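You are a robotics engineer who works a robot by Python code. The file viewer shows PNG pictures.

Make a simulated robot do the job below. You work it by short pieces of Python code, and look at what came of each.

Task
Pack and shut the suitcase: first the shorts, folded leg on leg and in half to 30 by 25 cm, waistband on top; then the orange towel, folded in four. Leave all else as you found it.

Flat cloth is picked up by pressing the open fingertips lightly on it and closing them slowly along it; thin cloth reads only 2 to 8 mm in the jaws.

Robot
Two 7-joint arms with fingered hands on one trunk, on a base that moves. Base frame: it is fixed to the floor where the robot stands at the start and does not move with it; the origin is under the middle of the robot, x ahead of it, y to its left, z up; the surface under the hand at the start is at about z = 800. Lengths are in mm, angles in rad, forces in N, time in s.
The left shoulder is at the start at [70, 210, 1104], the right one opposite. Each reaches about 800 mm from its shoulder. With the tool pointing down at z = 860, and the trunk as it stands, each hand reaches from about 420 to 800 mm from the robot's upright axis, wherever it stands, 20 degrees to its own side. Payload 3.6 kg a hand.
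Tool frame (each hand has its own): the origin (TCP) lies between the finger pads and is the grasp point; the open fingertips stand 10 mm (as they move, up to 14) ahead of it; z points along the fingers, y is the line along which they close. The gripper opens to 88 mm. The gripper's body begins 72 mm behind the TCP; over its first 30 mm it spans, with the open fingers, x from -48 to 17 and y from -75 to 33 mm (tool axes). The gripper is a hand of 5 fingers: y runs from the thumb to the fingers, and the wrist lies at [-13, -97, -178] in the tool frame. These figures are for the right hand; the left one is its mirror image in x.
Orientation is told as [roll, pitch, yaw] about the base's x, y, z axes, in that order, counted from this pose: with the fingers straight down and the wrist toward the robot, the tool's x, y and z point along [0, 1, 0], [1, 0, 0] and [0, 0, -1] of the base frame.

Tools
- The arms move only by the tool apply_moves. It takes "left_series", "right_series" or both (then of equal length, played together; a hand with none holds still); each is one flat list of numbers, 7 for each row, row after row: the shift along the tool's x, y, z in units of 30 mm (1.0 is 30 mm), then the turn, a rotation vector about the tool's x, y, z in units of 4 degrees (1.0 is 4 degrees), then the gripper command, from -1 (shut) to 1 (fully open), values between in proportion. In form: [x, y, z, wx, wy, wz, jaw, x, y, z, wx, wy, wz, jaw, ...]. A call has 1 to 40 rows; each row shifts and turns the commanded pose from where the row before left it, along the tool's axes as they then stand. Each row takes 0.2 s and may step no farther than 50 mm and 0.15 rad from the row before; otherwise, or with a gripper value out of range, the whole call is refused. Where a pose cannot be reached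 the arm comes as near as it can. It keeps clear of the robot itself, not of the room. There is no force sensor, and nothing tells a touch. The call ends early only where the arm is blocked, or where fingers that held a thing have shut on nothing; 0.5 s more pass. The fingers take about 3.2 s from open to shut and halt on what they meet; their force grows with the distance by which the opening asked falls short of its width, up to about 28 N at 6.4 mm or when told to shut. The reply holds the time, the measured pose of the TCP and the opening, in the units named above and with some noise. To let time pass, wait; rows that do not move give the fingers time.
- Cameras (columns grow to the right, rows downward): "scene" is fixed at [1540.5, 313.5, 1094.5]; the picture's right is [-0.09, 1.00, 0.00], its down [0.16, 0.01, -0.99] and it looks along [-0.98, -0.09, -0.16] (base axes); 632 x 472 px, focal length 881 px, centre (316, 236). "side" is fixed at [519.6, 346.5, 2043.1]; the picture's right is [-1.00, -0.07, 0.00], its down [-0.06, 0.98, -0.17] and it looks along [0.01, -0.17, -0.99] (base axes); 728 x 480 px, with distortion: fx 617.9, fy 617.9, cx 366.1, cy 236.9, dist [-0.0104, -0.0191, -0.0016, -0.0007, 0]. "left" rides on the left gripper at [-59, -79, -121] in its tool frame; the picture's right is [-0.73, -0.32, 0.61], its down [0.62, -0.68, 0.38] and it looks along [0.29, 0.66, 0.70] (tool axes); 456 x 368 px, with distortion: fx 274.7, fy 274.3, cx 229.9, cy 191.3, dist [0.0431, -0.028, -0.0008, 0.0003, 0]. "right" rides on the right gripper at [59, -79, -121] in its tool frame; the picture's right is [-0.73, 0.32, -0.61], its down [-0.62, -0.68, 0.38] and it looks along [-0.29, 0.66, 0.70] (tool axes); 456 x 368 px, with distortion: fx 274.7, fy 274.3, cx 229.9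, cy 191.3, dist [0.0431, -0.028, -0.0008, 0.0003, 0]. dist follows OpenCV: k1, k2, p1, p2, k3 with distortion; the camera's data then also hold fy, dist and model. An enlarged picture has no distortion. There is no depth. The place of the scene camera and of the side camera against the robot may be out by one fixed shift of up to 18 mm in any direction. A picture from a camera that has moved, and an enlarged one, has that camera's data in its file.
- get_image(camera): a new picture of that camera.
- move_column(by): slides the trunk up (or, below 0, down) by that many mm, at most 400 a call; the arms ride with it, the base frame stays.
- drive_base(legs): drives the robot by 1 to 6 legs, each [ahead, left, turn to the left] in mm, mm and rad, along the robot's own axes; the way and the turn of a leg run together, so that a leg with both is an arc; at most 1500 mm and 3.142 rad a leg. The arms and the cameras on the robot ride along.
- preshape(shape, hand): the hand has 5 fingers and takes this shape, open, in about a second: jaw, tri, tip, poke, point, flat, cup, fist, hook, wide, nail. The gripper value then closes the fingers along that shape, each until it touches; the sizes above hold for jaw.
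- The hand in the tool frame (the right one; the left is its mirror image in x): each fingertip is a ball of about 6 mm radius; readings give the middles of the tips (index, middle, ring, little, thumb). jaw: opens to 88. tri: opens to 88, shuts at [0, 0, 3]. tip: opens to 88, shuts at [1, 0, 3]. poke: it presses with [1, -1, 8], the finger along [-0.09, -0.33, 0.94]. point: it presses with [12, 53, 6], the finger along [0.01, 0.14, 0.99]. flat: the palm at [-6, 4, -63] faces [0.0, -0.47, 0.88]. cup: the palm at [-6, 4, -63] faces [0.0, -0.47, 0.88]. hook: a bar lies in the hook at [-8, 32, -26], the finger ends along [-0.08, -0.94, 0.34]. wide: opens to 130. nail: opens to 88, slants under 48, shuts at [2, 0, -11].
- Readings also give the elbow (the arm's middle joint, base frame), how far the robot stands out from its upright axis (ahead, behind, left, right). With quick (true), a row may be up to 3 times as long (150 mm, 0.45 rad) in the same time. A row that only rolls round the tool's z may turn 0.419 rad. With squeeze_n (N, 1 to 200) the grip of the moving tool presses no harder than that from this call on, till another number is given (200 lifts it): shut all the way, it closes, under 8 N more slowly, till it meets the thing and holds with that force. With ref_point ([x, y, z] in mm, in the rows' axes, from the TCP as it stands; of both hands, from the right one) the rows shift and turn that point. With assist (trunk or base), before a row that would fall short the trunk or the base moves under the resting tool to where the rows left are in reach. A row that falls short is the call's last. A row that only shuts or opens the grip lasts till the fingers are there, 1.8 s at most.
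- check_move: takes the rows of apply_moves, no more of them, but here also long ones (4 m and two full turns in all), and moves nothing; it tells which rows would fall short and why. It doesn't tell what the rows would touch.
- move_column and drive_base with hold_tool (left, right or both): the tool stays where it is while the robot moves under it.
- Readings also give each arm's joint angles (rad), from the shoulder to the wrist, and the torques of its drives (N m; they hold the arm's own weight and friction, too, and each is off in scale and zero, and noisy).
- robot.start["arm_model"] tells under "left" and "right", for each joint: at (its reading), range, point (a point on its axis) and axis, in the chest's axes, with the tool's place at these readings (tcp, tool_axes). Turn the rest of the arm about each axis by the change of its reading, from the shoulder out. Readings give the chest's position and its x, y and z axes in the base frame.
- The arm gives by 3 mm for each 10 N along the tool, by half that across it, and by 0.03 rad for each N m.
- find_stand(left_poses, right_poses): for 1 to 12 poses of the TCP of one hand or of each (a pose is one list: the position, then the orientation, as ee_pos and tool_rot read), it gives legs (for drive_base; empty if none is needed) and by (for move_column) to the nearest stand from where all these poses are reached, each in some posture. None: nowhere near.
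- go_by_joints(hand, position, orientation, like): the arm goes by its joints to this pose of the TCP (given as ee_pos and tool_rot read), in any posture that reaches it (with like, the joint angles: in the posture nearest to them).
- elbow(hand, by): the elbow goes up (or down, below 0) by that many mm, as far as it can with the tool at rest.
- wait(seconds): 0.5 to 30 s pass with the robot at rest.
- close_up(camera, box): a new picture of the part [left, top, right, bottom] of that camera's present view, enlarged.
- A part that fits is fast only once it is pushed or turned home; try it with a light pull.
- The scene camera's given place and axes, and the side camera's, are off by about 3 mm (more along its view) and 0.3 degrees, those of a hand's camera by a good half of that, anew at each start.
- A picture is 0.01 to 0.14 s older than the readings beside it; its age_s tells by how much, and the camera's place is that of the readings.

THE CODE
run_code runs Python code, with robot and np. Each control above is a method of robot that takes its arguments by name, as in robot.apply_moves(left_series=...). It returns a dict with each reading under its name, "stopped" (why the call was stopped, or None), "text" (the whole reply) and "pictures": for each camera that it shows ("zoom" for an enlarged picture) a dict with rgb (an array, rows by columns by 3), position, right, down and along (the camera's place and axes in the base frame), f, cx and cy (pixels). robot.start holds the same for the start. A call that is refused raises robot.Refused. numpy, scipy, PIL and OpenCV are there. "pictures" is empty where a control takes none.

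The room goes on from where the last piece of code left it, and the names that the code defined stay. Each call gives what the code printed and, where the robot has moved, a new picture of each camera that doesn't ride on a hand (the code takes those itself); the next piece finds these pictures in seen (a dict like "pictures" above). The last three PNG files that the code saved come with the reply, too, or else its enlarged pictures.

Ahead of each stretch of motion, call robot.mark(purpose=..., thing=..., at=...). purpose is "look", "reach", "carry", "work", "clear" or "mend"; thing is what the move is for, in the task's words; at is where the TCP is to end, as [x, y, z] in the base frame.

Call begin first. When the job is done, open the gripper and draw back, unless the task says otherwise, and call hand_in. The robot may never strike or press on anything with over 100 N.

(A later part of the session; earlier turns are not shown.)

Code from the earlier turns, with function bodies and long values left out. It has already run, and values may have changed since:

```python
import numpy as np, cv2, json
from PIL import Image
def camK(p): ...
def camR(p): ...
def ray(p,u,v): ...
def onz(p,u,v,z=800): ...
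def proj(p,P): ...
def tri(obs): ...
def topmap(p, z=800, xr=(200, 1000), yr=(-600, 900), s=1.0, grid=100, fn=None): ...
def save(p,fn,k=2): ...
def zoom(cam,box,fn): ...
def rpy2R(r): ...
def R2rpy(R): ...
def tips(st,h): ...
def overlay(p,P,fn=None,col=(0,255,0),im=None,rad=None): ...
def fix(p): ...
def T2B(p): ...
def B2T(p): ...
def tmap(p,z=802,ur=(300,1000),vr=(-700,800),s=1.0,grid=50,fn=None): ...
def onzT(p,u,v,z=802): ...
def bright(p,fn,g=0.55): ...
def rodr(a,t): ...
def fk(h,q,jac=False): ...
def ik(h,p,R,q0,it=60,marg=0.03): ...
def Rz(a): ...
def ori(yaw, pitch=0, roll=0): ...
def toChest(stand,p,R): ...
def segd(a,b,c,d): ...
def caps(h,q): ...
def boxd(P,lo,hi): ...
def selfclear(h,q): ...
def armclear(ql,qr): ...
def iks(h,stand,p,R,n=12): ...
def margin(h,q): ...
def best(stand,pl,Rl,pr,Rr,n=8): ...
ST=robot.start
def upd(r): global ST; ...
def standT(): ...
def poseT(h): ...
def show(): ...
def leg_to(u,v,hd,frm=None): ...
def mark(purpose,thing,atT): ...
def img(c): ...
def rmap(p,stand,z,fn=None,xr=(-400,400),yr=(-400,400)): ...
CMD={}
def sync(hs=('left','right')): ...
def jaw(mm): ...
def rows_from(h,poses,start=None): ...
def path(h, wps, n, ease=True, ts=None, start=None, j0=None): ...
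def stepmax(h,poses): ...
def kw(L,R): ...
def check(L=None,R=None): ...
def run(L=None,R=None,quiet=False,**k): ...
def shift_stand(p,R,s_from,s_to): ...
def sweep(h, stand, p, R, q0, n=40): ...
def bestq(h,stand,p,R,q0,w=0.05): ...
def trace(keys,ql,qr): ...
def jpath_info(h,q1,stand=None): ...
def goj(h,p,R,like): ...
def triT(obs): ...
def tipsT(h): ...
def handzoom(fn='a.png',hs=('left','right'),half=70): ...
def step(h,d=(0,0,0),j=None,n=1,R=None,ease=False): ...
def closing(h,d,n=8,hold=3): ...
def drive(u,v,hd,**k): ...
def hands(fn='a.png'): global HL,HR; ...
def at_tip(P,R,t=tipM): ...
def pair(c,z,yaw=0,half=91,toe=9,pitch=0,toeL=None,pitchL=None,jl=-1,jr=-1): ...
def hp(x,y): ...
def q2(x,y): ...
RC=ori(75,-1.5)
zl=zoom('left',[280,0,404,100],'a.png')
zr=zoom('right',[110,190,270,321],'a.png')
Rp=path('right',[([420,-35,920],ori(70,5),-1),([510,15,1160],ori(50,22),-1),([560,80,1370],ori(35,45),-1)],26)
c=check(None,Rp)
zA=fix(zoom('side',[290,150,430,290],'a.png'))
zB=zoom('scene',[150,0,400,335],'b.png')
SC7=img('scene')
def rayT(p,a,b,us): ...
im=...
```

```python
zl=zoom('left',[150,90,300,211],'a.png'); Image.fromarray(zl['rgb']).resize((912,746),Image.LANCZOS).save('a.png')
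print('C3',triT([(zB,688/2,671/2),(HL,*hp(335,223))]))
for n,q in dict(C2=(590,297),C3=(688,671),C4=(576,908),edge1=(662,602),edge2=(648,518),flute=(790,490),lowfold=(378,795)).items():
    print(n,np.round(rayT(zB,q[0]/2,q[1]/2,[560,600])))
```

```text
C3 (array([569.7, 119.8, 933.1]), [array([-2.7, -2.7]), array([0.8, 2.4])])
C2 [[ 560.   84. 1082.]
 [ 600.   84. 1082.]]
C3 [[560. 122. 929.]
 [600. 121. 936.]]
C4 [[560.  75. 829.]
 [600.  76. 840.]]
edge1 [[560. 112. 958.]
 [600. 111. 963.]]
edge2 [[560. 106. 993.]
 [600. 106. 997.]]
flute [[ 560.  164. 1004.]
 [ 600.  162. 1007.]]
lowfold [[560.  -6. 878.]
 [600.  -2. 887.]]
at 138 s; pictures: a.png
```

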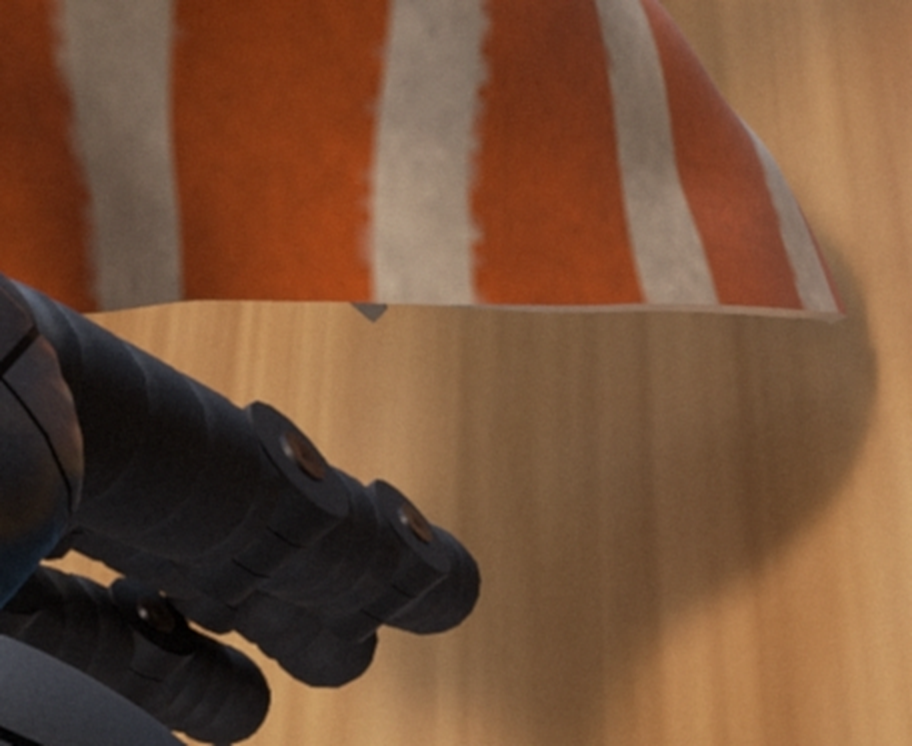

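```python
def side_grip(yaw=0,down=0):
    z=Rz(np.radians(yaw))@np.array([0,-np.cos(np.radians(down)),-np.sin(np.radians(down))]); y=Rz(np.radians(yaw))@np.array([1.,0,0])
    return np.array([np.cross(y,z),y,z]).T
RG=side_grip(-12,10)
mark('reach','orange towel',[570,92,950])
Lp=path('left',[([520,265,985],side_grip(-35,45),jaw(65)),([588,195,962],RG,jaw(40))],16)
Lp2=path('left',[([570,92,950],RG,jaw(40))],6,start=Lp[-1][:2],j0=jaw(40))
c=check(Lp+Lp2,None)
if 'fall short' not in c['text']:
    run(Lp,None); hands(); zB=zoom('scene',[200,130,470,332],'b.png'); zA=fix(zoom('side',[290,180,450,320],'c.png'))
```

```text
left 22 max step [21.829  0.132]
every row is in reach
left fingertips at the last pose, as now bent (base frame): [[598.0, 161.0, 954.0], [602.0, 164.0, 939.0], [604.0, 169.0, 927.0], [600.0, 186.0, 916.0], [503.0, 171.0, 949.0]]
left off [-0.1 -1.  -0.3] [ 0.   0.1 -0.1]
t 141.5 stand [ 30.5 205.5  18.1 149.4] stopped None
left [587.9 194.  961.7] rpy [-80.    0.1 -12.1] open 39.5 q [ 0.89  0.01 -1.2   0.79  2.5  -0.7  -0.33] el [ 266.  481. 1067.]
right [ 559.6   78.8 1369.9] rpy [  0.1 -44.8  35.2] open 5.0 q [ 0.44  2.4  -0.23  2.26  2.55  0.08 -0.2 ] el [ 159. -197. 1465.]
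at 142 s; pictures: scene, side, a.png, b.png, c.png
```

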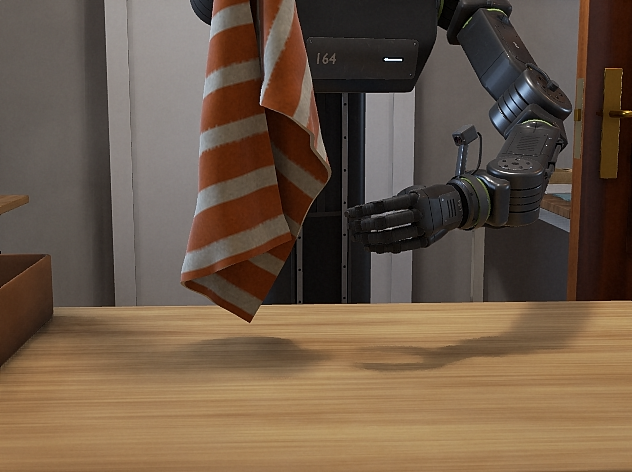

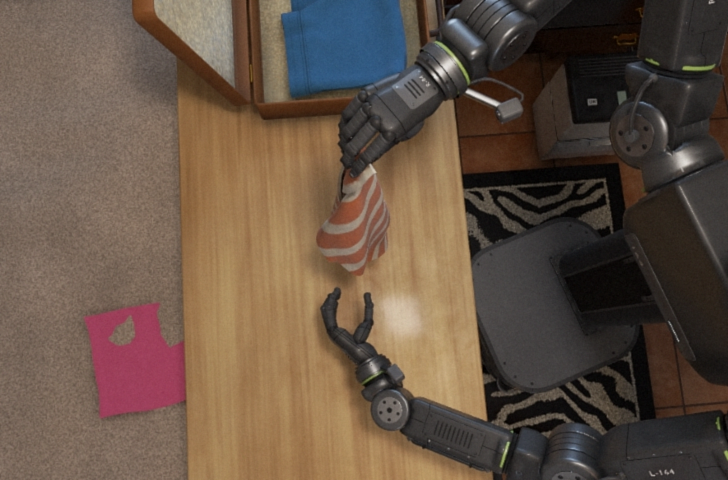

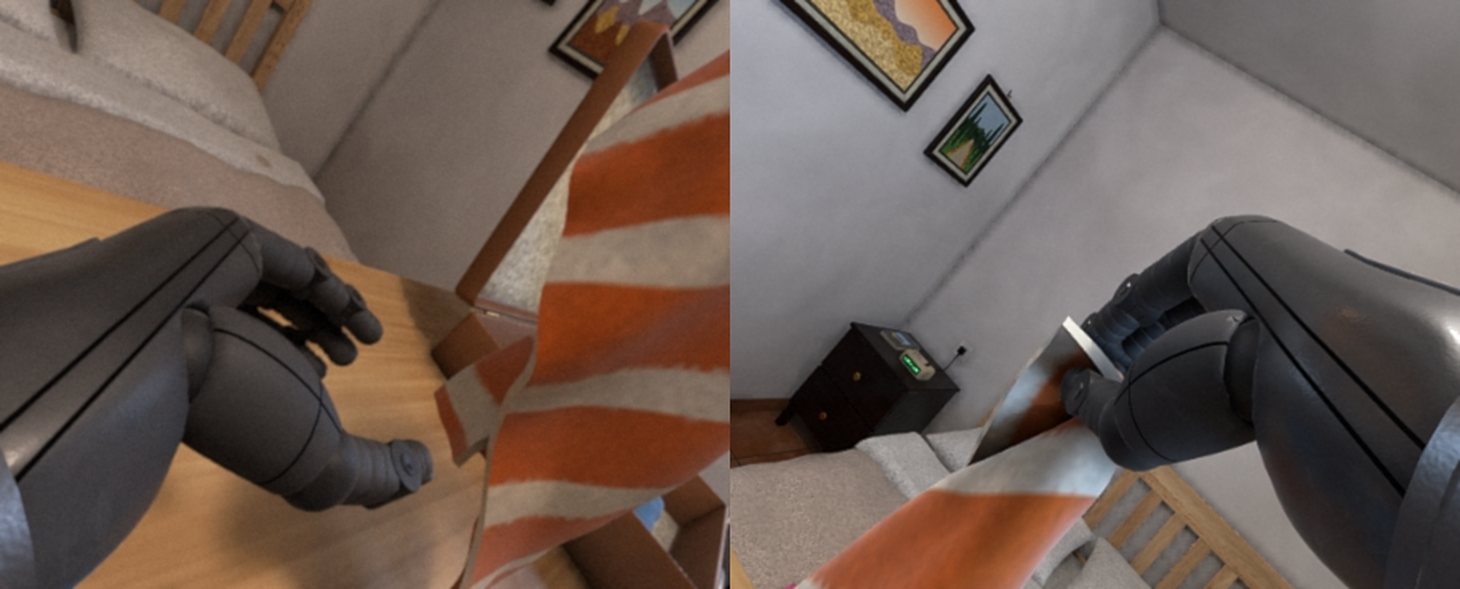

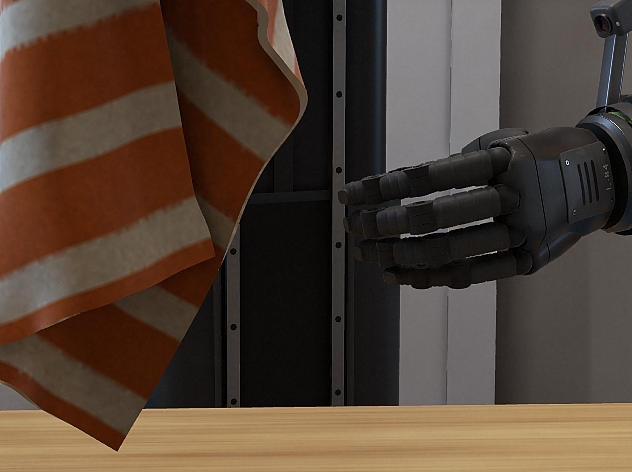

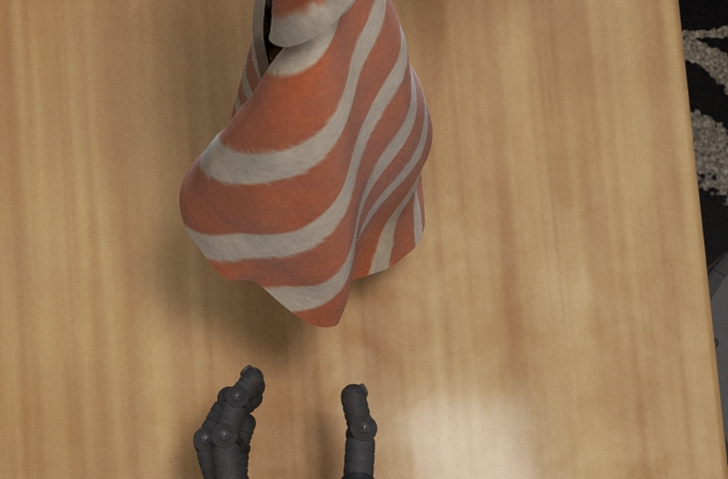

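```python
zl=zoom('left',[230,160,390,310],'a.png'); zB=zoom('scene',[240,150,360,270],'b.png')
k=736/zl['rgb'].shape[0]; k2=736/zB['rgb'].shape[0]; print(k,k2,zl['rgb'].shape,zB['rgb'].shape)
Image.fromarray((255*(zl['rgb']/255.)**0.7).astype(np.uint8)).resize((int(zl['rgb'].shape[1]*k),736),Image.LANCZOS).save('a.png')
Image.fromarray((255*(zB['rgb']/255.)**0.7).astype(np.uint8)).resize((int(zB['rgb'].shape[1]*k2),736),Image.LANCZOS).save('b.png')
```

```text
1.9731903485254692 1.5593220338983051 (373, 456, 3) (472, 632, 3)
at 142 s; pictures: a.png, b.png
```

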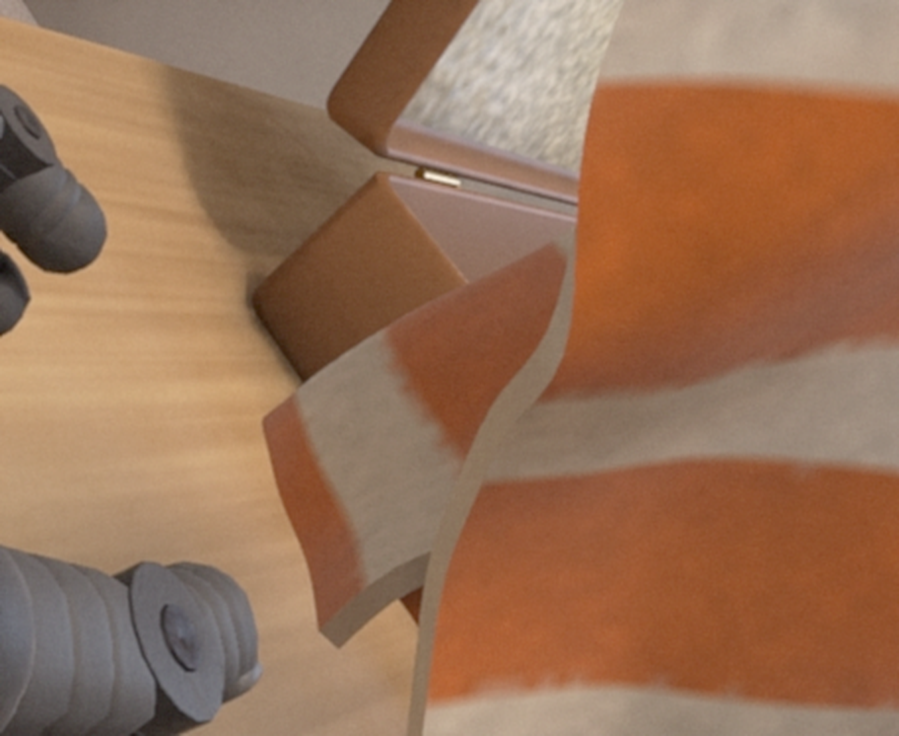

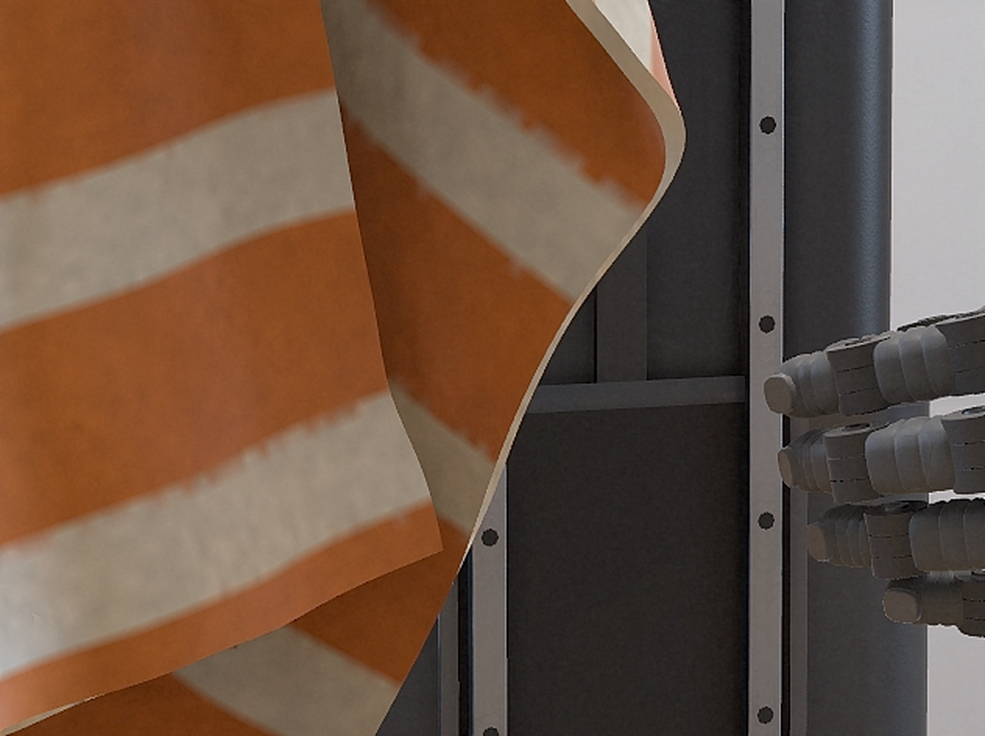

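```python
def T2(a,b): return triT([(zl,a[0]/k,a[1]/k),(zB,b[0]/k2,b[1]/k2)])
print('C3 alt1',T2((263,422),(442,549)))
print('C3 alt2',T2((340,645),(442,549)),T2((320,630),(442,549)))
print('edge stripe',T2((372,607),(431,499)))
for b in [(640,210),(575,302),(495,462),(470,535)]:
    for a in [(596,85),(535,400),(480,483),(427,702)]:
        X,e=T2(a,b)
        if abs(e[0]).max()<6: print('back',a,b,X,e)
# bulge: silhouette point on the stripe's lower border
for b in [(380,520),(330,543),(280,568),(220,592),(150,615),(80,640),(10,668)]: print(b,T2((296,393),b))
```

```text
C3 alt1 (array([602. , 116.8, 936.5]), [array([-5.7,  2.5]), array([-3.5, -6.6])])
C3 alt2 (array([565.9, 118.4, 929. ]), [array([-1. ,  0.4]), array([-0.4, -1.1])]) (array([569.2, 118.8, 928.7]), [array([ 1.9, -0.8]), array([1.3, 1.7])])
edge stripe (array([567.5, 116.9, 937.8]), [array([ 2.2, -1. ]), array([1.4, 2.1])])
back (535, 400) (640, 210) [568.2 156.  991.7] [array([ 4.1, -2.2]), array([1.3, 3.3])]
back (480, 483) (575, 302) [567.  143.8 974.8] [array([ 2.3, -1.1]), array([1. , 1.9])]
back (427, 702) (495, 462) [551.1 129.1 942.7] [array([ 0.9, -0.4]), array([0.6, 0.6])]
(380, 520) (array([605. , 106.3, 941.2]), [array([-1.9,  0.9]), array([-1. , -2.4])])
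(330, 543) (array([607.9,  97.4, 937.3]), [array([-1.1,  0.5]), array([-0.5, -1.5])])
(280, 568) (array([610.9,  88.4, 933.2]), [array([-0.8,  0.4]), array([-0.4, -1.2])])
(220, 592) (array([614.2,  78. , 928.9]), [array([ 0.7, -0.3]), array([0.7, 0.7])])
(150, 615) (array([617.8,  66. , 924.5]), [array([ 3.1, -1.4]), array([2.5, 4.2])])
(80, 640) (array([621.5,  54.1, 919.9]), [array([ 4.9, -2.3]), array([4.1, 7.2])])
(10, 668) (array([625.3,  42.2, 915. ]), [array([ 6.1, -2.9]), array([5.3, 9.4])])
at 142 s; pictures: none, as the robot has not moved
```

```python
RG=side_grip(3,10)
mark('reach','orange towel',[590,103,946])
Lp=path('left',[([590,150,912],RG,jaw(56)),([590,108,903],RG,jaw(56)),([590,102,918],RG,jaw(56)),([590,102,945],RG,jaw(56))],14)
c=check(Lp,None)
if 'fall short' not in c['text']:
    run(Lp,None); print(tipsT('left'))
    zl=zoom('left',[180,160,390,330],'a.png'); zB=zoom('scene',[200,150,400,300],'b.png')
    Image.fromarray((255*(zl['rgb']/255.)**0.7).astype(np.uint8)).resize((900,736),Image.LANCZOS).save('a.png'); bright(zB,'b.png',0.7)
```

```text
left 14 max step [16.533  0.048]
every row is in reach
left fingertips at the last pose, as now bent (base frame): [[597.0, 183.0, 949.0], [597.0, 185.0, 935.0], [596.0, 190.0, 922.0], [595.0, 203.0, 911.0], [546.0, 174.0, 944.0]]
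left off [-0.3 -0.8 -1.3] [ 0.2  0.2 -0.1]
t 144.9 stand [ 30.5 205.5  18.1 149.8] stopped None
left [589.7 101.2 943.7] rpy [-79.8   0.2   2.9] open 56.0 q [ 0.74 -0.13 -1.21  0.9   2.47 -0.22 -0.39] el [ 247.  430. 1038.]
right [ 559.7   78.6 1369.9] rpy [  0.1 -44.8  35.2] open 5.0 q [ 0.44  2.4  -0.23  2.26  2.55  0.08 -0.2 ] el [ 160. -197. 1466.]
[[623.4  99.3 948.2]
 [622.4 101.3 934.6]
 [624.2 107.3 921.1]
 [624.7 118.9 910.3]
 [555.8  96.2 943.1]]
at 145 s; pictures: scene, side, a.png, b.png
```

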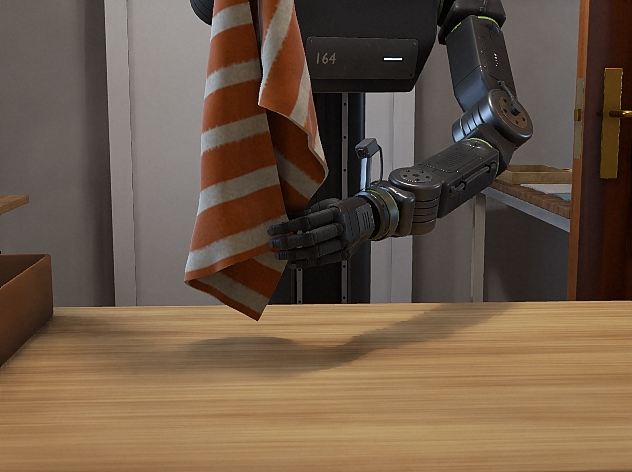

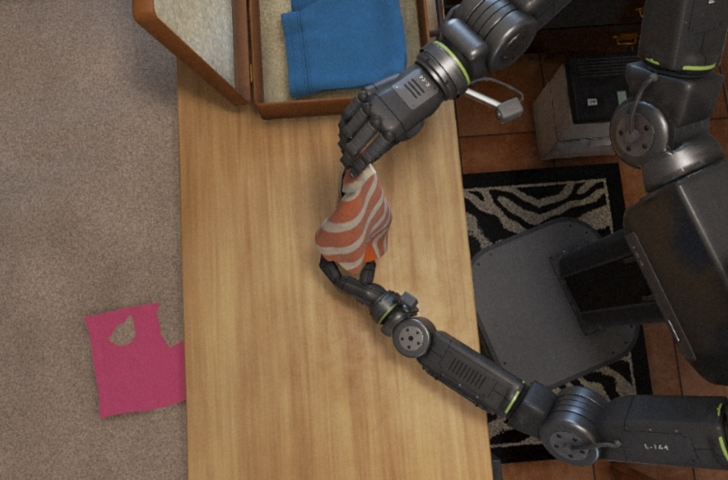

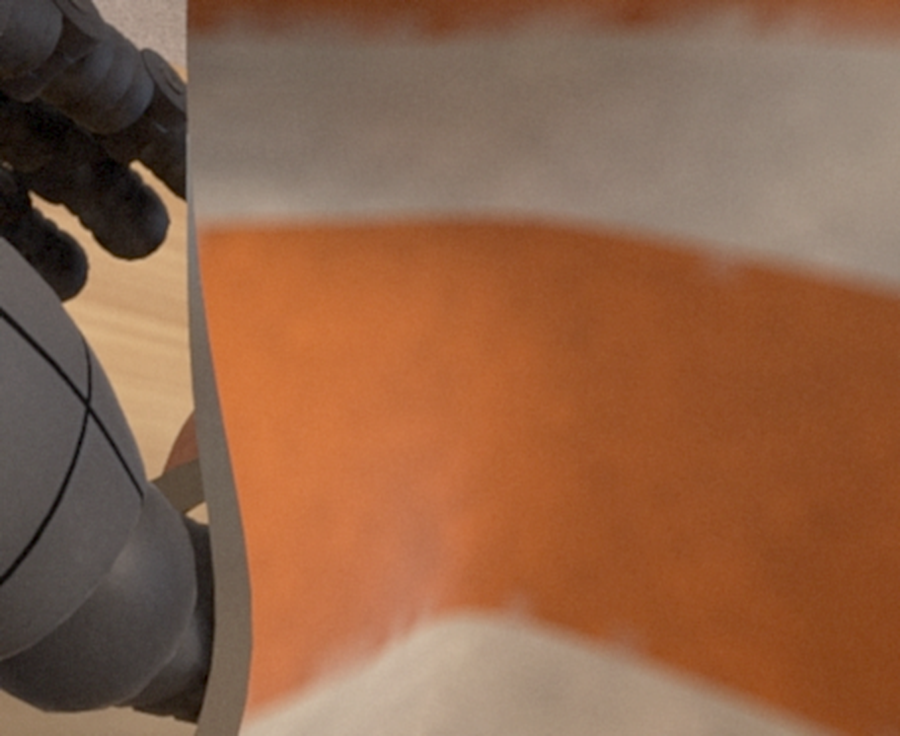

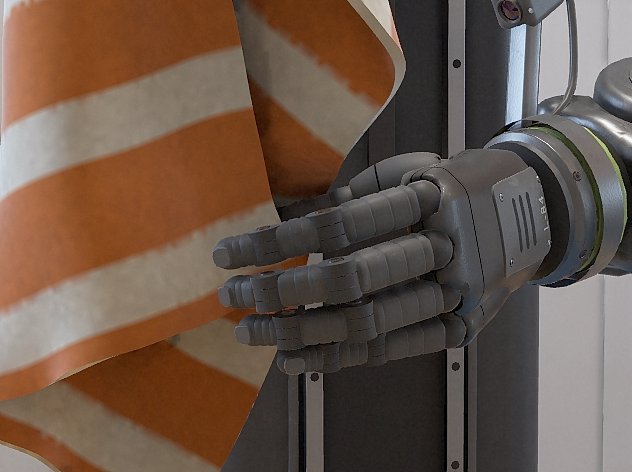

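```python
mark('work','orange towel',[591,101,950])
run(closing('left',(1,-1,5),n=10,hold=2),None); print(tipsT('left'))
zl=zoom('left',[180,160,390,330],'a.png'); zB=zoom('scene',[200,150,400,300],'b.png')
Image.fromarray((255*(zl['rgb']/255.)**0.7).astype(np.uint8)).resize((900,736),Image.LANCZOS).save('a.png'); bright(zB,'b.png',0.7)
print(CMD['right'][0]-CMD['left'][0],np.linalg.norm(CMD['right'][0]-CMD['left'][0]))
```

```text
left off [ 0.5 -0.7 -1. ] [ 0.2  0.2 -0.1]
t 149.8 stand [ 30.5 205.5  18.1 149.8] stopped None
left [591.5 100.3 949. ] rpy [-79.8   0.2   2.9] open 6.5 q [ 0.76 -0.12 -1.23  0.91  2.47 -0.21 -0.36] el [ 250.  432. 1041.]
right [ 559.7   78.6 1369.9] rpy [  0.1 -44.8  35.2] open 5.0 q [ 0.44  2.4  -0.23  2.26  2.55  0.08 -0.2 ] el [ 160. -197. 1466.]
[[602.4  96.8 953.3]
 [601.7  99.5 939.6]
 [597.2 103.7 926.3]
 [597.7 117.  914.8]
 [590.3 101.2 950.4]]
[-31. -21. 420.] 421.66574439951864
at 150 s; pictures: scene, side, a.png, b.png
```

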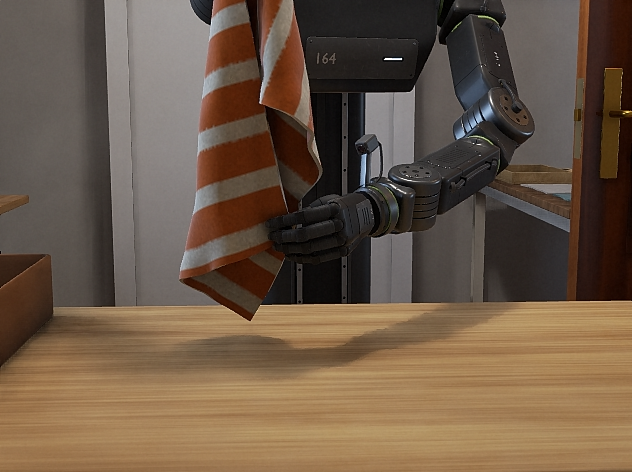

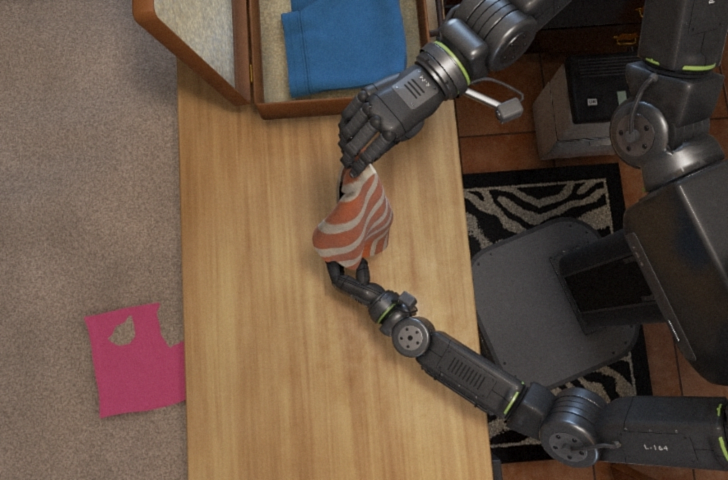

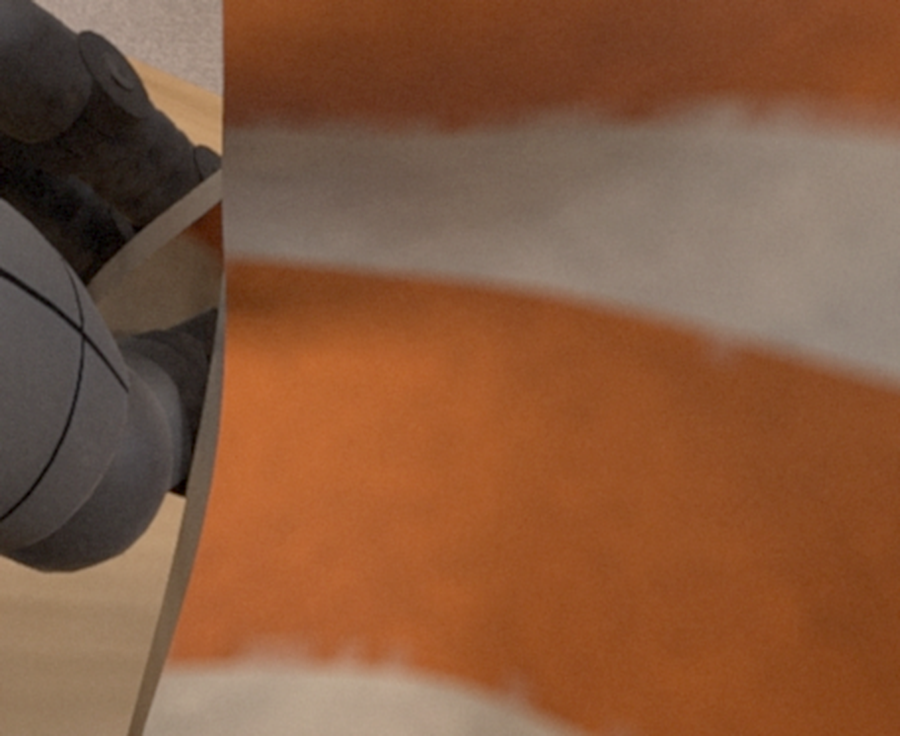

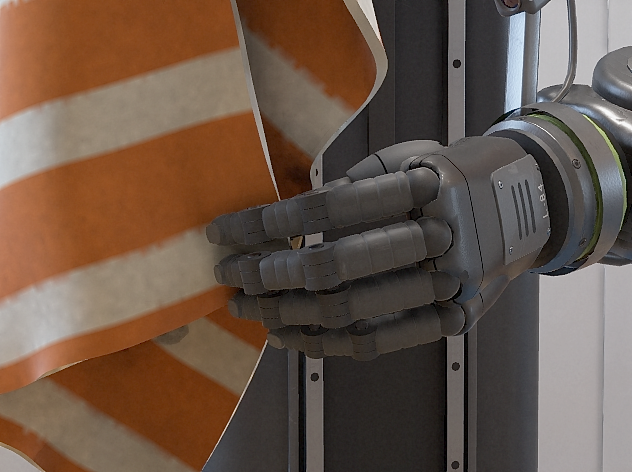

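```python
def rollL(pitch,roll,yaw=0): return ori(yaw,pitch,roll)
print(np.round(ori(0,0,-80)-side_grip(0,10),2).max())
Lw=[([580,240,1030],ori(0,5,-58),-1),([535,375,1125],ori(0,12,-30),-1),([500,432,1150],ori(0,18,-10),-1)]
Rw=[([555,60,1362],ori(75,25,10),-1),([530,35,1280],ori(130,-15,15),-1),([500,14,1150],ori(176,-48,0),-1)]
Lp=path('left',Lw,28,ts=[0.33,0.66,1]); Rp=path('right',Rw,28,ts=[0.33,0.66,1])
print([int(np.linalg.norm(a[0]-b[0])) for a,b in zip(Lp,Rp)])
c=check(Lp,Rp)
s=standT()
ql,qr=trace([(str(i),s,Lp[i][:2],Rp[i][:2]) for i in (3,7,11,15,19,23,27)]+[('far',s,([730,432,960],ori(0,18,-5)),([730,14,960],ori(180,-48))),('end',s,([590,432,830],ori(0,40,-5)),([590,14,830],ori(180,-55)))],np.array(ST['left_joint angles']),np.array(ST['right_joint angles']))
```

```text
0.0
[418, 414, 409, 404, 399, 394, 389, 385, 381, 378, 376, 371, 367, 364, 364, 367, 371, 375, 380, 386, 391, 396, 401, 406, 410, 413, 416, 418]
left 28 max step [26.944  0.069]
right 28 max step [15.465  0.163]
left hand would fall short: row 19, 20, 21, 22, 23, 24, 25, 26, 27, 28 (row 19: joint 3, 5 at its end (1 is at the shoulder); short by 13.0 mm and 0.052 rad; another posture of the arm reaches the last pose; with assist the robot looks for a place from which the rows are in reach)
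right hand would fall short: row 12, 13, 14, 15, 16, 17, 18, 19, 20, 21, 22, 23, 24, 25 (row 12: joint 5, 6 at its end (1 is at the shoulder); short by 3.0 mm and 0.07 rad; another posture of the arm reaches the last pose; with assist the robot looks for a place from which the rows are in reach)
left fingertips at the last pose, as now bent (base frame): [[448.0, 493.0, 1150.0], [447.0, 506.0, 1148.0], [439.0, 519.0, 1146.0], [436.0, 534.0, 1154.0], [436.0, 496.0, 1150.0]]
right fingertips at the last pose, as now bent (base frame): [[488.0, 76.0, 1136.0], [488.0, 89.0, 1139.0], [490.0, 104.0, 1147.0], [480.0, 116.0, 1153.0], [491.0, 79.0, 1150.0]]
3 L[ 1.   0.1 -1.5  1.2  2.4 -0.  -0. ] m0.47 c147 R[ 0.5  2.  -0.1  2.1  2.4 -0.4 -0.3] m0.44 c234 arms 291
7 L[ 1.3  0.3 -1.9  1.4  2.4  0.1  0.2] m0.45 c203 R[-0.3  1.8  0.8  1.8  2.5 -1.  -0.5] m0.40 c289 arms 281
11 L[ 1.8  0.3 -2.2  1.7  2.5  0.2  0.3] m0.35 c217 R X arms 279
15 L[ 2.2  0.4 -2.5  1.9  2.8  0.2  0.1] m0.08 c199 R X arms 296
19 L X R X arms 296
23 L X R[-0.1  2.4  0.2  2.1  2.3 -1.2 -2. ] m0.17 c217 arms 264
27 L X R[-0.   2.3  0.1  2.4  2.  -1.  -2. ] m0.16 c185 arms 264
far L X R[-1.1  2.6  0.3  1.3  2.3 -0.6 -2.6] m0.01 c244 arms 261
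end L[ 1.1  0.4 -2.1  1.3  2.4  0.8 -0.7] m0.50 c193 R X arms 310
at 151 s; pictures: scene, side
```

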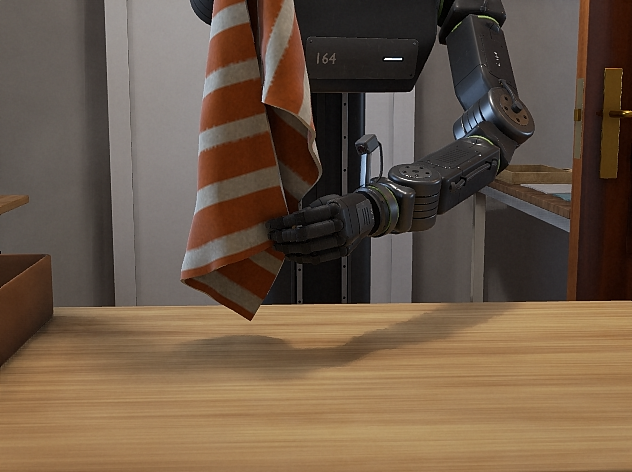

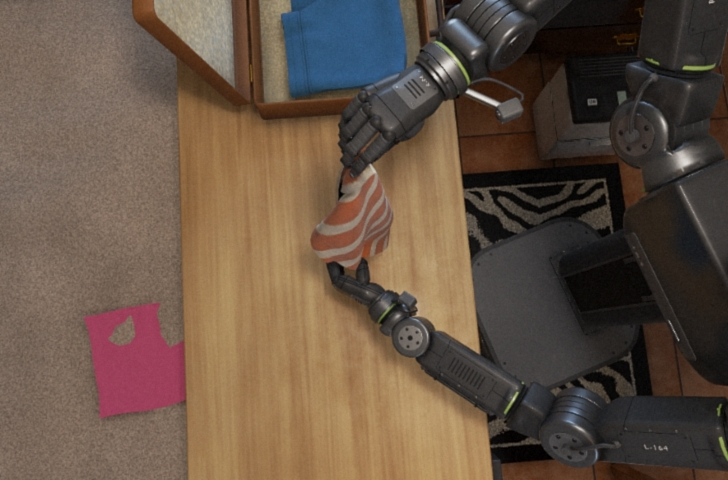

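```python
s=standT()
keysLR=[('start',s,([510,432,1120],ori(0,18,-10)),([510,14,1120],ori(176,-48))),
 ('mid',s,([620,432,1040],ori(0,18,-8)),([620,14,1040],ori(176,-48))),
 ('far',s,([720,432,960],ori(0,22,-8)),([720,14,960],ori(176,-48))),
 ('back',s,([650,432,900],ori(0,30,-8)),([650,14,900],ori(178,-50))),
 ('end',s,([585,432,830],ori(0,38,-5)),([585,14,830],ori(180,-55)))]
trace(keysLR,np.array([1.6,0.9,-1.7,1.9,0.6,-0.9,1.5]),np.array([1.7,1.3,-1.7,2.0,1.4,-1.2,-1.8]))
print(np.round(np.array(sweep('right',s,*poseT('right'),np.array(ST['right_joint angles']),n=60))[::8],2))
```

```text
start L[ 1.7  0.9 -1.7  2.2  0.8 -0.9  1.4] m0.36 c195 R X arms 310
mid L[ 1.5  0.6 -1.8  1.6  0.7 -0.7  1.3] m0.72 c236 R[ 2.1  1.1 -2.3  1.9  1.5 -1.2 -2. ] m0.22 c273 arms 296
far L[ 1.4  0.2 -1.8  0.9  0.6 -0.3  1.2] m0.62 c202 R[ 1.7  0.9 -2.1  1.4  1.6 -1.  -2.3] m0.39 c279 arms 298
back L[ 0.9  0.4 -1.4  1.3 -0.1 -0.4  1.4] m0.82 c188 R[ 1.5  1.1 -2.   1.7  1.3 -1.  -2. ] m0.46 c284 arms 304
end L[ 0.6  0.4 -1.2  1.3 -0.9 -0.4  1.8] m0.85 c167 R[ 1.3  1.1 -2.1  1.8  0.8 -0.8 -1.7] m0.51 c248 arms 301
[[ 0.45  2.4  -0.23  2.26  2.56  0.06 -0.19]
 [ 0.42  2.51 -0.26  2.26  1.92  0.15  0.5 ]
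 [ 0.46  2.37 -0.22  2.26  3.06  0.05 -0.71]
 [ 0.46  2.36 -0.21  2.26  3.37  0.05 -1.02]
 [ 0.46  2.37 -0.22  2.26  3.2   0.05 -0.85]
 [ 0.46  2.38 -0.22  2.26  3.03  0.05 -0.68]
 [ 0.46  2.38 -0.22  2.26  2.86  0.05 -0.51]
 [ 0.47  2.35 -0.21  2.26  3.53  0.05 -1.19]
 [ 0.46  2.36 -0.21  2.26  3.36  0.05 -1.02]]
at 151 s; pictures: none, as the robot has not moved
```

```python
def mk(s,u0,yr,pr0):
    return [('start',s,([u0,432,1125],ori(0,18,-10)),([u0,14,1125],ori(yr,pr0))),
     ('mid',s,([620,432,1040],ori(0,18,-8)),([620,14,1040],ori(yr,pr0+5))),
     ('far',s,([720,432,960],ori(0,22,-8)),([720,14,960],ori(yr,-52))),
     ('end',s,([585,432,830],ori(0,38,-5)),([585,14,830],ori(178,-55)))]
for sd,u0,yr,pr0 in (((30.5,205.5,18.1,150),540,176,-70),((30.5,205.5,18.1,150),540,160,-60),((40,215,2,150),500,176,-65),((40,215,2,220),500,176,-60),((40,215,2,150),500,150,-50)):
    print(sd,u0,yr,pr0); trace(mk(sd,u0,yr,pr0),np.array([1.6,0.9,-1.7,1.9,0.6,-0.9,1.5]),np.array([2.1,1.3,-2.2,2.0,1.4,-1.2,-1.8]))
```

```text
(30.5, 205.5, 18.1, 150) 540 176 -70
start L[ 1.7  0.8 -1.7  2.   0.8 -0.9  1.3] m0.48 c212 R[ 2.6  1.4 -2.6  2.5  1.1 -1.4 -1.7] m0.01 c164 arms 291
mid L[ 1.5  0.6 -1.8  1.6  0.7 -0.7  1.3] m0.72 c236 R[ 2.1  1.2 -2.3  2.1  1.  -1.1 -1.7] m0.26 c244 arms 288
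far L[ 1.4  0.2 -1.8  0.9  0.6 -0.3  1.2] m0.62 c202 R[ 1.7  0.9 -2.1  1.4  1.5 -1.  -2.2] m0.43 c282 arms 296
end L[ 0.9  0.5 -1.7  1.3 -0.8 -0.7  2.2] m0.73 c187 R[ 1.3  1.1 -2.1  1.8  0.8 -0.9 -1.6] m0.51 c247 arms 299
(30.5, 205.5, 18.1, 150) 540 160 -60
start L[ 1.7  0.8 -1.7  2.   0.8 -0.9  1.3] m0.48 c212 R[ 2.5  1.2 -2.5  2.3  1.4 -1.4 -1.4] m0.01 c190 arms 271
mid L[ 1.5  0.6 -1.8  1.6  0.7 -0.7  1.3] m0.72 c236 R[ 2.1  1.1 -2.3  2.   1.4 -1.2 -1.6] m0.22 c260 arms 274
far L[ 1.4  0.2 -1.8  0.9  0.6 -0.3  1.2] m0.62 c202 R[ 1.7  0.9 -2.1  1.4  1.5 -1.  -1.9] m0.38 c275 arms 280
end L[ 0.9  0.5 -1.7  1.3 -0.8 -0.7  2.2] m0.73 c187 R[ 1.3  1.1 -2.1  1.8  0.8 -0.9 -1.6] m0.50 c247 arms 299
(40, 215, 2, 150) 500 176 -65
start L[ 1.7  1.3 -1.7  2.5  0.7 -1.   1.4] m0.05 c161 R[ 2.2  1.  -2.1  2.4  1.3 -1.3 -1.6] m0.09 c148 arms 292
mid L[ 1.5  1.  -1.8  2.   0.5 -0.8  1.4] m0.55 c243 R[ 1.9  0.8 -2.2  1.9  1.3 -1.  -1.8] m0.38 c241 arms 290
far L[ 1.4  0.7 -1.8  1.4  0.3 -0.5  1.6] m0.78 c255 R[ 1.6  0.5 -2.1  1.2  1.6 -1.  -2.3] m0.46 c236 arms 296
end L[ 0.9  0.8 -1.8  1.6 -0.8 -0.9  2.3] m0.48 c214 R[ 1.3  0.7 -2.   1.7  0.9 -0.9 -1.8] m0.52 c234 arms 299
(40, 215, 2, 220) 500 176 -60
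start L[ 1.5  1.3 -1.8  2.4  0.4 -1.   1.5] m0.08 c161 R[ 2.   1.  -2.1  2.4  1.2 -1.2 -1.6] m0.14 c163 arms 294
mid L[ 1.4  1.  -1.8  1.9  0.3 -0.7  1.6] m0.64 c243 R[ 1.7  0.7 -2.1  1.8  1.3 -1.  -1.9] m0.43 c249 arms 292
far L[ 1.2  0.6 -1.8  1.2  0.1 -0.4  1.7] m0.80 c238 R[ 1.4  0.4 -2.   1.   1.5 -0.9 -2.4] m0.51 c228 arms 296
end L[ 0.8  0.6 -1.9  1.3 -0.9 -1.   2.5] m0.45 c208 R[ 1.1  0.6 -2.   1.4  0.8 -0.8 -1.8] m0.60 c225 arms 299
(40, 215, 2, 150) 500 150 -50
start L[ 1.7  1.3 -1.7  2.5  0.7 -1.   1.4] m0.05 c161 R[ 2.4  0.7 -2.3  2.2  1.8 -1.2 -1.4] m0.23 c183 arms 277
mid L[ 1.5  1.  -1.8  2.   0.5 -0.8  1.4] m0.55 c243 R[ 2.   0.6 -2.2  1.6  1.8 -1.1 -1.7] m0.29 c238 arms 282
far L[ 1.4  0.7 -1.8  1.4  0.3 -0.5  1.6] m0.78 c255 R[ 1.6  0.3 -2.2  1.   1.7 -1.  -1.9] m0.37 c223 arms 272
end L[ 0.9  0.8 -1.8  1.6 -0.8 -0.9  2.3] m0.48 c214 R[ 1.4  0.7 -2.1  1.7  0.9 -0.8 -1.8] m0.46 c235 arms 299
at 151 s; pictures: none, as the robot has not moved
```

```python
SN=(40,300,2,150)
pl0,Rl0=shift_stand(*poseT('left'),standT(),SN); pr0,Rr0=shift_stand(*poseT('right'),standT(),SN); print(np.round(pl0),np.round(pr0))
def jcurve(h,q0,q1,stand,n=9):
    Q=Rz(np.radians(stand[2])); o=np.array([stand[0]+6,stand[1],1112+stand[3]]); out=[]
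    for t in np.linspace(0,1,n):
        p,R,pts=fk(h,q0+(q1-q0)*t); out.append((Q@p+o,Q@R,Q@pts[3]+o))
    return out
PL=(np.array([545,390,1150.]),ori(0,18,-15)); PR=(np.array([545,-10,1150.]),ori(172,-60))
qL=bestq('left',SN,*PL,np.array([1.6,0.7,-1.8,2.0,0.8,-0.8,1.3])); qR=bestq('right',SN,*PR,np.array([2.2,1.2,-2.1,2.2,1.3,-1.2,-1.6]))
print(np.round(qL,2),margin('left',qL).min(),np.round(qR,2),margin('right',qR).min())
for p,R,e in jcurve('left',np.array(ST['left_joint angles']),qL,SN): print('L',np.round(p),'d',int(np.linalg.norm(p-pr0)),'z',np.round(R[:,2],2),'y',np.round(R[:,1],2))
for p,R,e in jcurve('right',np.array(ST['right_joint angles']),qR,SN): print('R',np.round(p),'d',int(np.linalg.norm(p-PL[0])),'z',np.round(R[:,2],2),'-x',np.round(-R[:,0],2),'el',np.round(e))
```

```text
[550.  43. 949.] [ 513.   31. 1370.]
[ 1.8   0.84 -1.73  2.27  0.73 -1.16  1.7 ] 0.23830302999631314 [ 2.48  1.18 -2.39  2.14  1.51 -1.24 -2.08] 0.17211622777994173
L [556.  42. 948.] d 424 z [-0.23 -0.96 -0.18] y [ 0.97 -0.23  0.  ]
L [545.  62. 996.] d 376 z [-0.38 -0.89 -0.26] y [ 0.91 -0.41  0.09]
L [ 529.   92. 1022.] d 353 z [-0.48 -0.78 -0.4 ] y [ 0.83 -0.55  0.09]
L [ 517.  133. 1034.] d 351 z [-0.5  -0.65 -0.57] y [ 0.78 -0.62  0.03]
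L [ 515.  182. 1040.] d 362 z [-0.45 -0.52 -0.72] y [ 0.79 -0.61 -0.05]
L [ 522.  237. 1051.] d 379 z [-0.33 -0.41 -0.85] y [ 0.85 -0.52 -0.08]
L [ 533.  293. 1072.] d 397 z [-0.16 -0.32 -0.93] y [ 0.93 -0.37 -0.03]
L [ 544.  345. 1106.] d 411 z [ 0.06 -0.27 -0.96] y [ 0.98 -0.19  0.11]
L [ 547.  390. 1153.] d 420 z [ 0.3  -0.26 -0.92] y [ 0.95 -0.    0.31]
R [ 518.   31. 1369.] d 421 z [ 0.67  0.23 -0.71] -x [ 0.33 -0.94 -0.  ] el [  60. -125. 1468.]
R [ 500.  -32. 1337.] d 463 z [ 0.68  0.13 -0.72] -x [ 0.33 -0.93  0.15] el [  34. -161. 1410.]
R [ 492.  -57. 1287.] d 470 z [ 0.67  0.07 -0.74] -x [ 0.42 -0.85  0.3 ] el [  33. -189. 1351.]
R [ 496.  -48. 1235.] d 448 z [ 0.66  0.04 -0.75] -x [ 0.56 -0.69  0.46] el [  55. -207. 1300.]
R [ 506.  -18. 1191.] d 411 z [ 0.68  0.01 -0.73] -x [ 0.68 -0.4   0.62] el [  95. -216. 1267.]
R [ 516.   15. 1159.] d 376 z [ 0.72 -0.01 -0.69] -x [0.69 0.02 0.72] el [ 141. -217. 1257.]
R [ 526.   34. 1139.] d 356 z [ 0.77 -0.03 -0.63] -x [0.57 0.47 0.68] el [ 185. -210. 1270.]
R [ 537.   27. 1134.] d 363 z [ 0.82 -0.06 -0.56] -x [0.35 0.84 0.43] el [ 217. -198. 1304.]
R [ 547.  -10. 1152.] d 400 z [ 0.86 -0.12 -0.5 ] -x [0.14 0.99 0.  ] el [ 230. -181. 1351.]
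at 151 s; pictures: none, as the robot has not moved
```

```python
mark('work','orange towel',[545,200,1150])
drive(*SN[:3]); s=standT()
PL=(np.array([545,310,1170.]),ori(0,18,-18)); PR=(np.array([545,-10,1150.]),ori(172,-60))
qL=bestq('left',s,*PL,np.array([1.8,0.7,-1.7,2.2,0.8,-1.1,1.6])); qR=bestq('right',s,*PR,qR)
pr0=poseT('right')[0]
dl=[int(np.linalg.norm(p-pr0)) for p,R,e in jcurve('left',np.array(ST['left_joint angles']),qL,s)]; dr=[int(np.linalg.norm(p-PL[0])) for p,R,e in jcurve('right',np.array(ST['right_joint angles']),qR,s)]
print(np.round(qL,2),margin('left',qL).min(),dl,dr)
if max(dl)<430 and max(dr)<425:
    goj('left',*PL,qL); show()
    if ST['left_opening']>2 and ST['right_opening']>2:
        goj('right',*PR,qR); show()
hands()
```

```text
t 152.5 stand [ 33.4 297.4   2.8 149.9] stopped None
left [551.7  47.4 949.1] rpy [-79.9   0.2 -12.7] open 5.5 q [ 0.76 -0.12 -1.23  0.91  2.47 -0.21 -0.36] el [ 312.  457. 1041.]
right [ 515.2   35.5 1369.9] rpy [  0.  -44.8  19.6] open 5.0 q [ 0.44  2.4  -0.23  2.26  2.55  0.08 -0.2 ] el [  56. -123. 1466.]
[ 2.13  0.5  -2.01  2.15  0.8  -1.01  2.04] 0.3679175924054823 [423, 360, 326, 316, 318, 326, 332, 337, 339] [341, 381, 387, 366, 330, 296, 277, 284, 320]
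t 155.9 stand [ 33.4 297.4   2.8 149.3] stopped None
left [ 545.2  309.7 1169.8] rpy [-18.2 -18.    0.1] open 3.8 q [ 2.05  0.52 -1.94  2.15  0.78 -1.07  2.  ] el [ 342.  653. 1374.]
right [ 514.9   34.6 1369.9] rpy [  0.1 -44.8  19.6] open 5.0 q [ 0.44  2.39 -0.23  2.26  2.56  0.07 -0.21] el [  56. -124. 1464.]
Traceback (most recent call last):
  File "code71", line 12, in <module>
    goj('right',*PR,qR); show()
    ~~~^^^^^^^^^^^^^^^^
  File "code16", line 9, in goj
    r=upd(robot.go_by_joints(hand=h,position=[float(x) for x in T2B(p)],orientation=[float(x) for x in R2rpy(RT@R)],like=[float(x) for x in like])); sync([h]);
          ~~~~~~~~~~~~~~~~~~^^^^^^^^^^^^^^^^^^^^^^^^^^^^^^^^^^^^^^^^^^^^^^^^^^^^^^^^^^^^^^^^^^^^^^^^^^^^^^^^^^^^^^^^^^^^^^^^^^^^^^^^^^^^^^^^^^^^^^
Refused: it found no way there; nothing moved
at 156 s; pictures: scene, side
```

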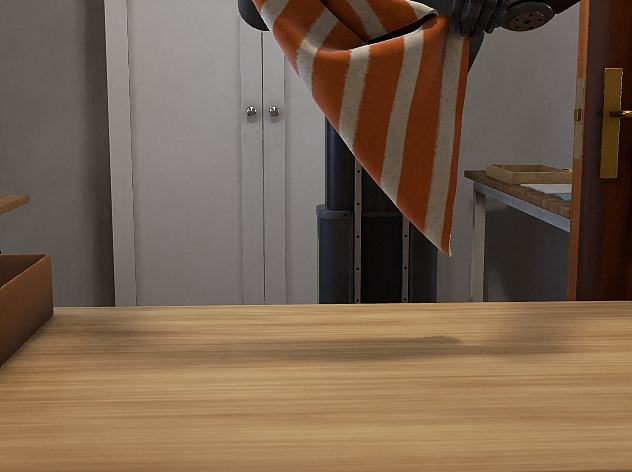

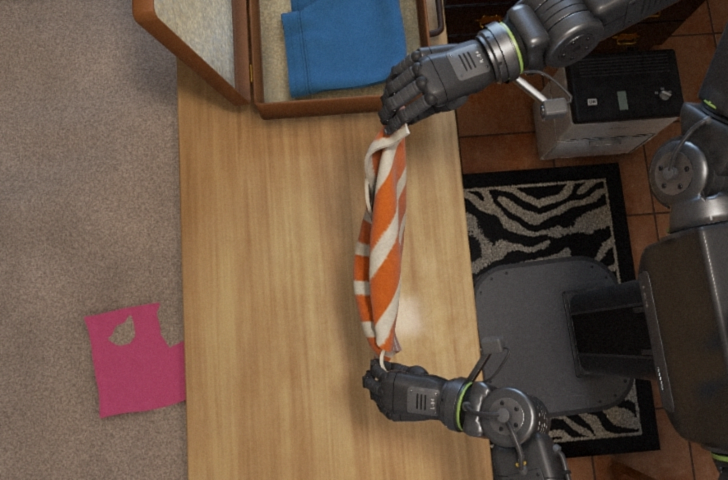

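```python
hands(); zA=fix(zoom('side',[290,90,490,430],'b.png')); zB=zoom('scene',[230,0,530,270],'c.png')
Image.fromarray(zA['rgb'][:,200:530]).resize((660,958),Image.LANCZOS).save('b.png'); bright(zB,'c.png',0.7)
```

```text
at 158 s; pictures: a.png, b.png, c.png
```

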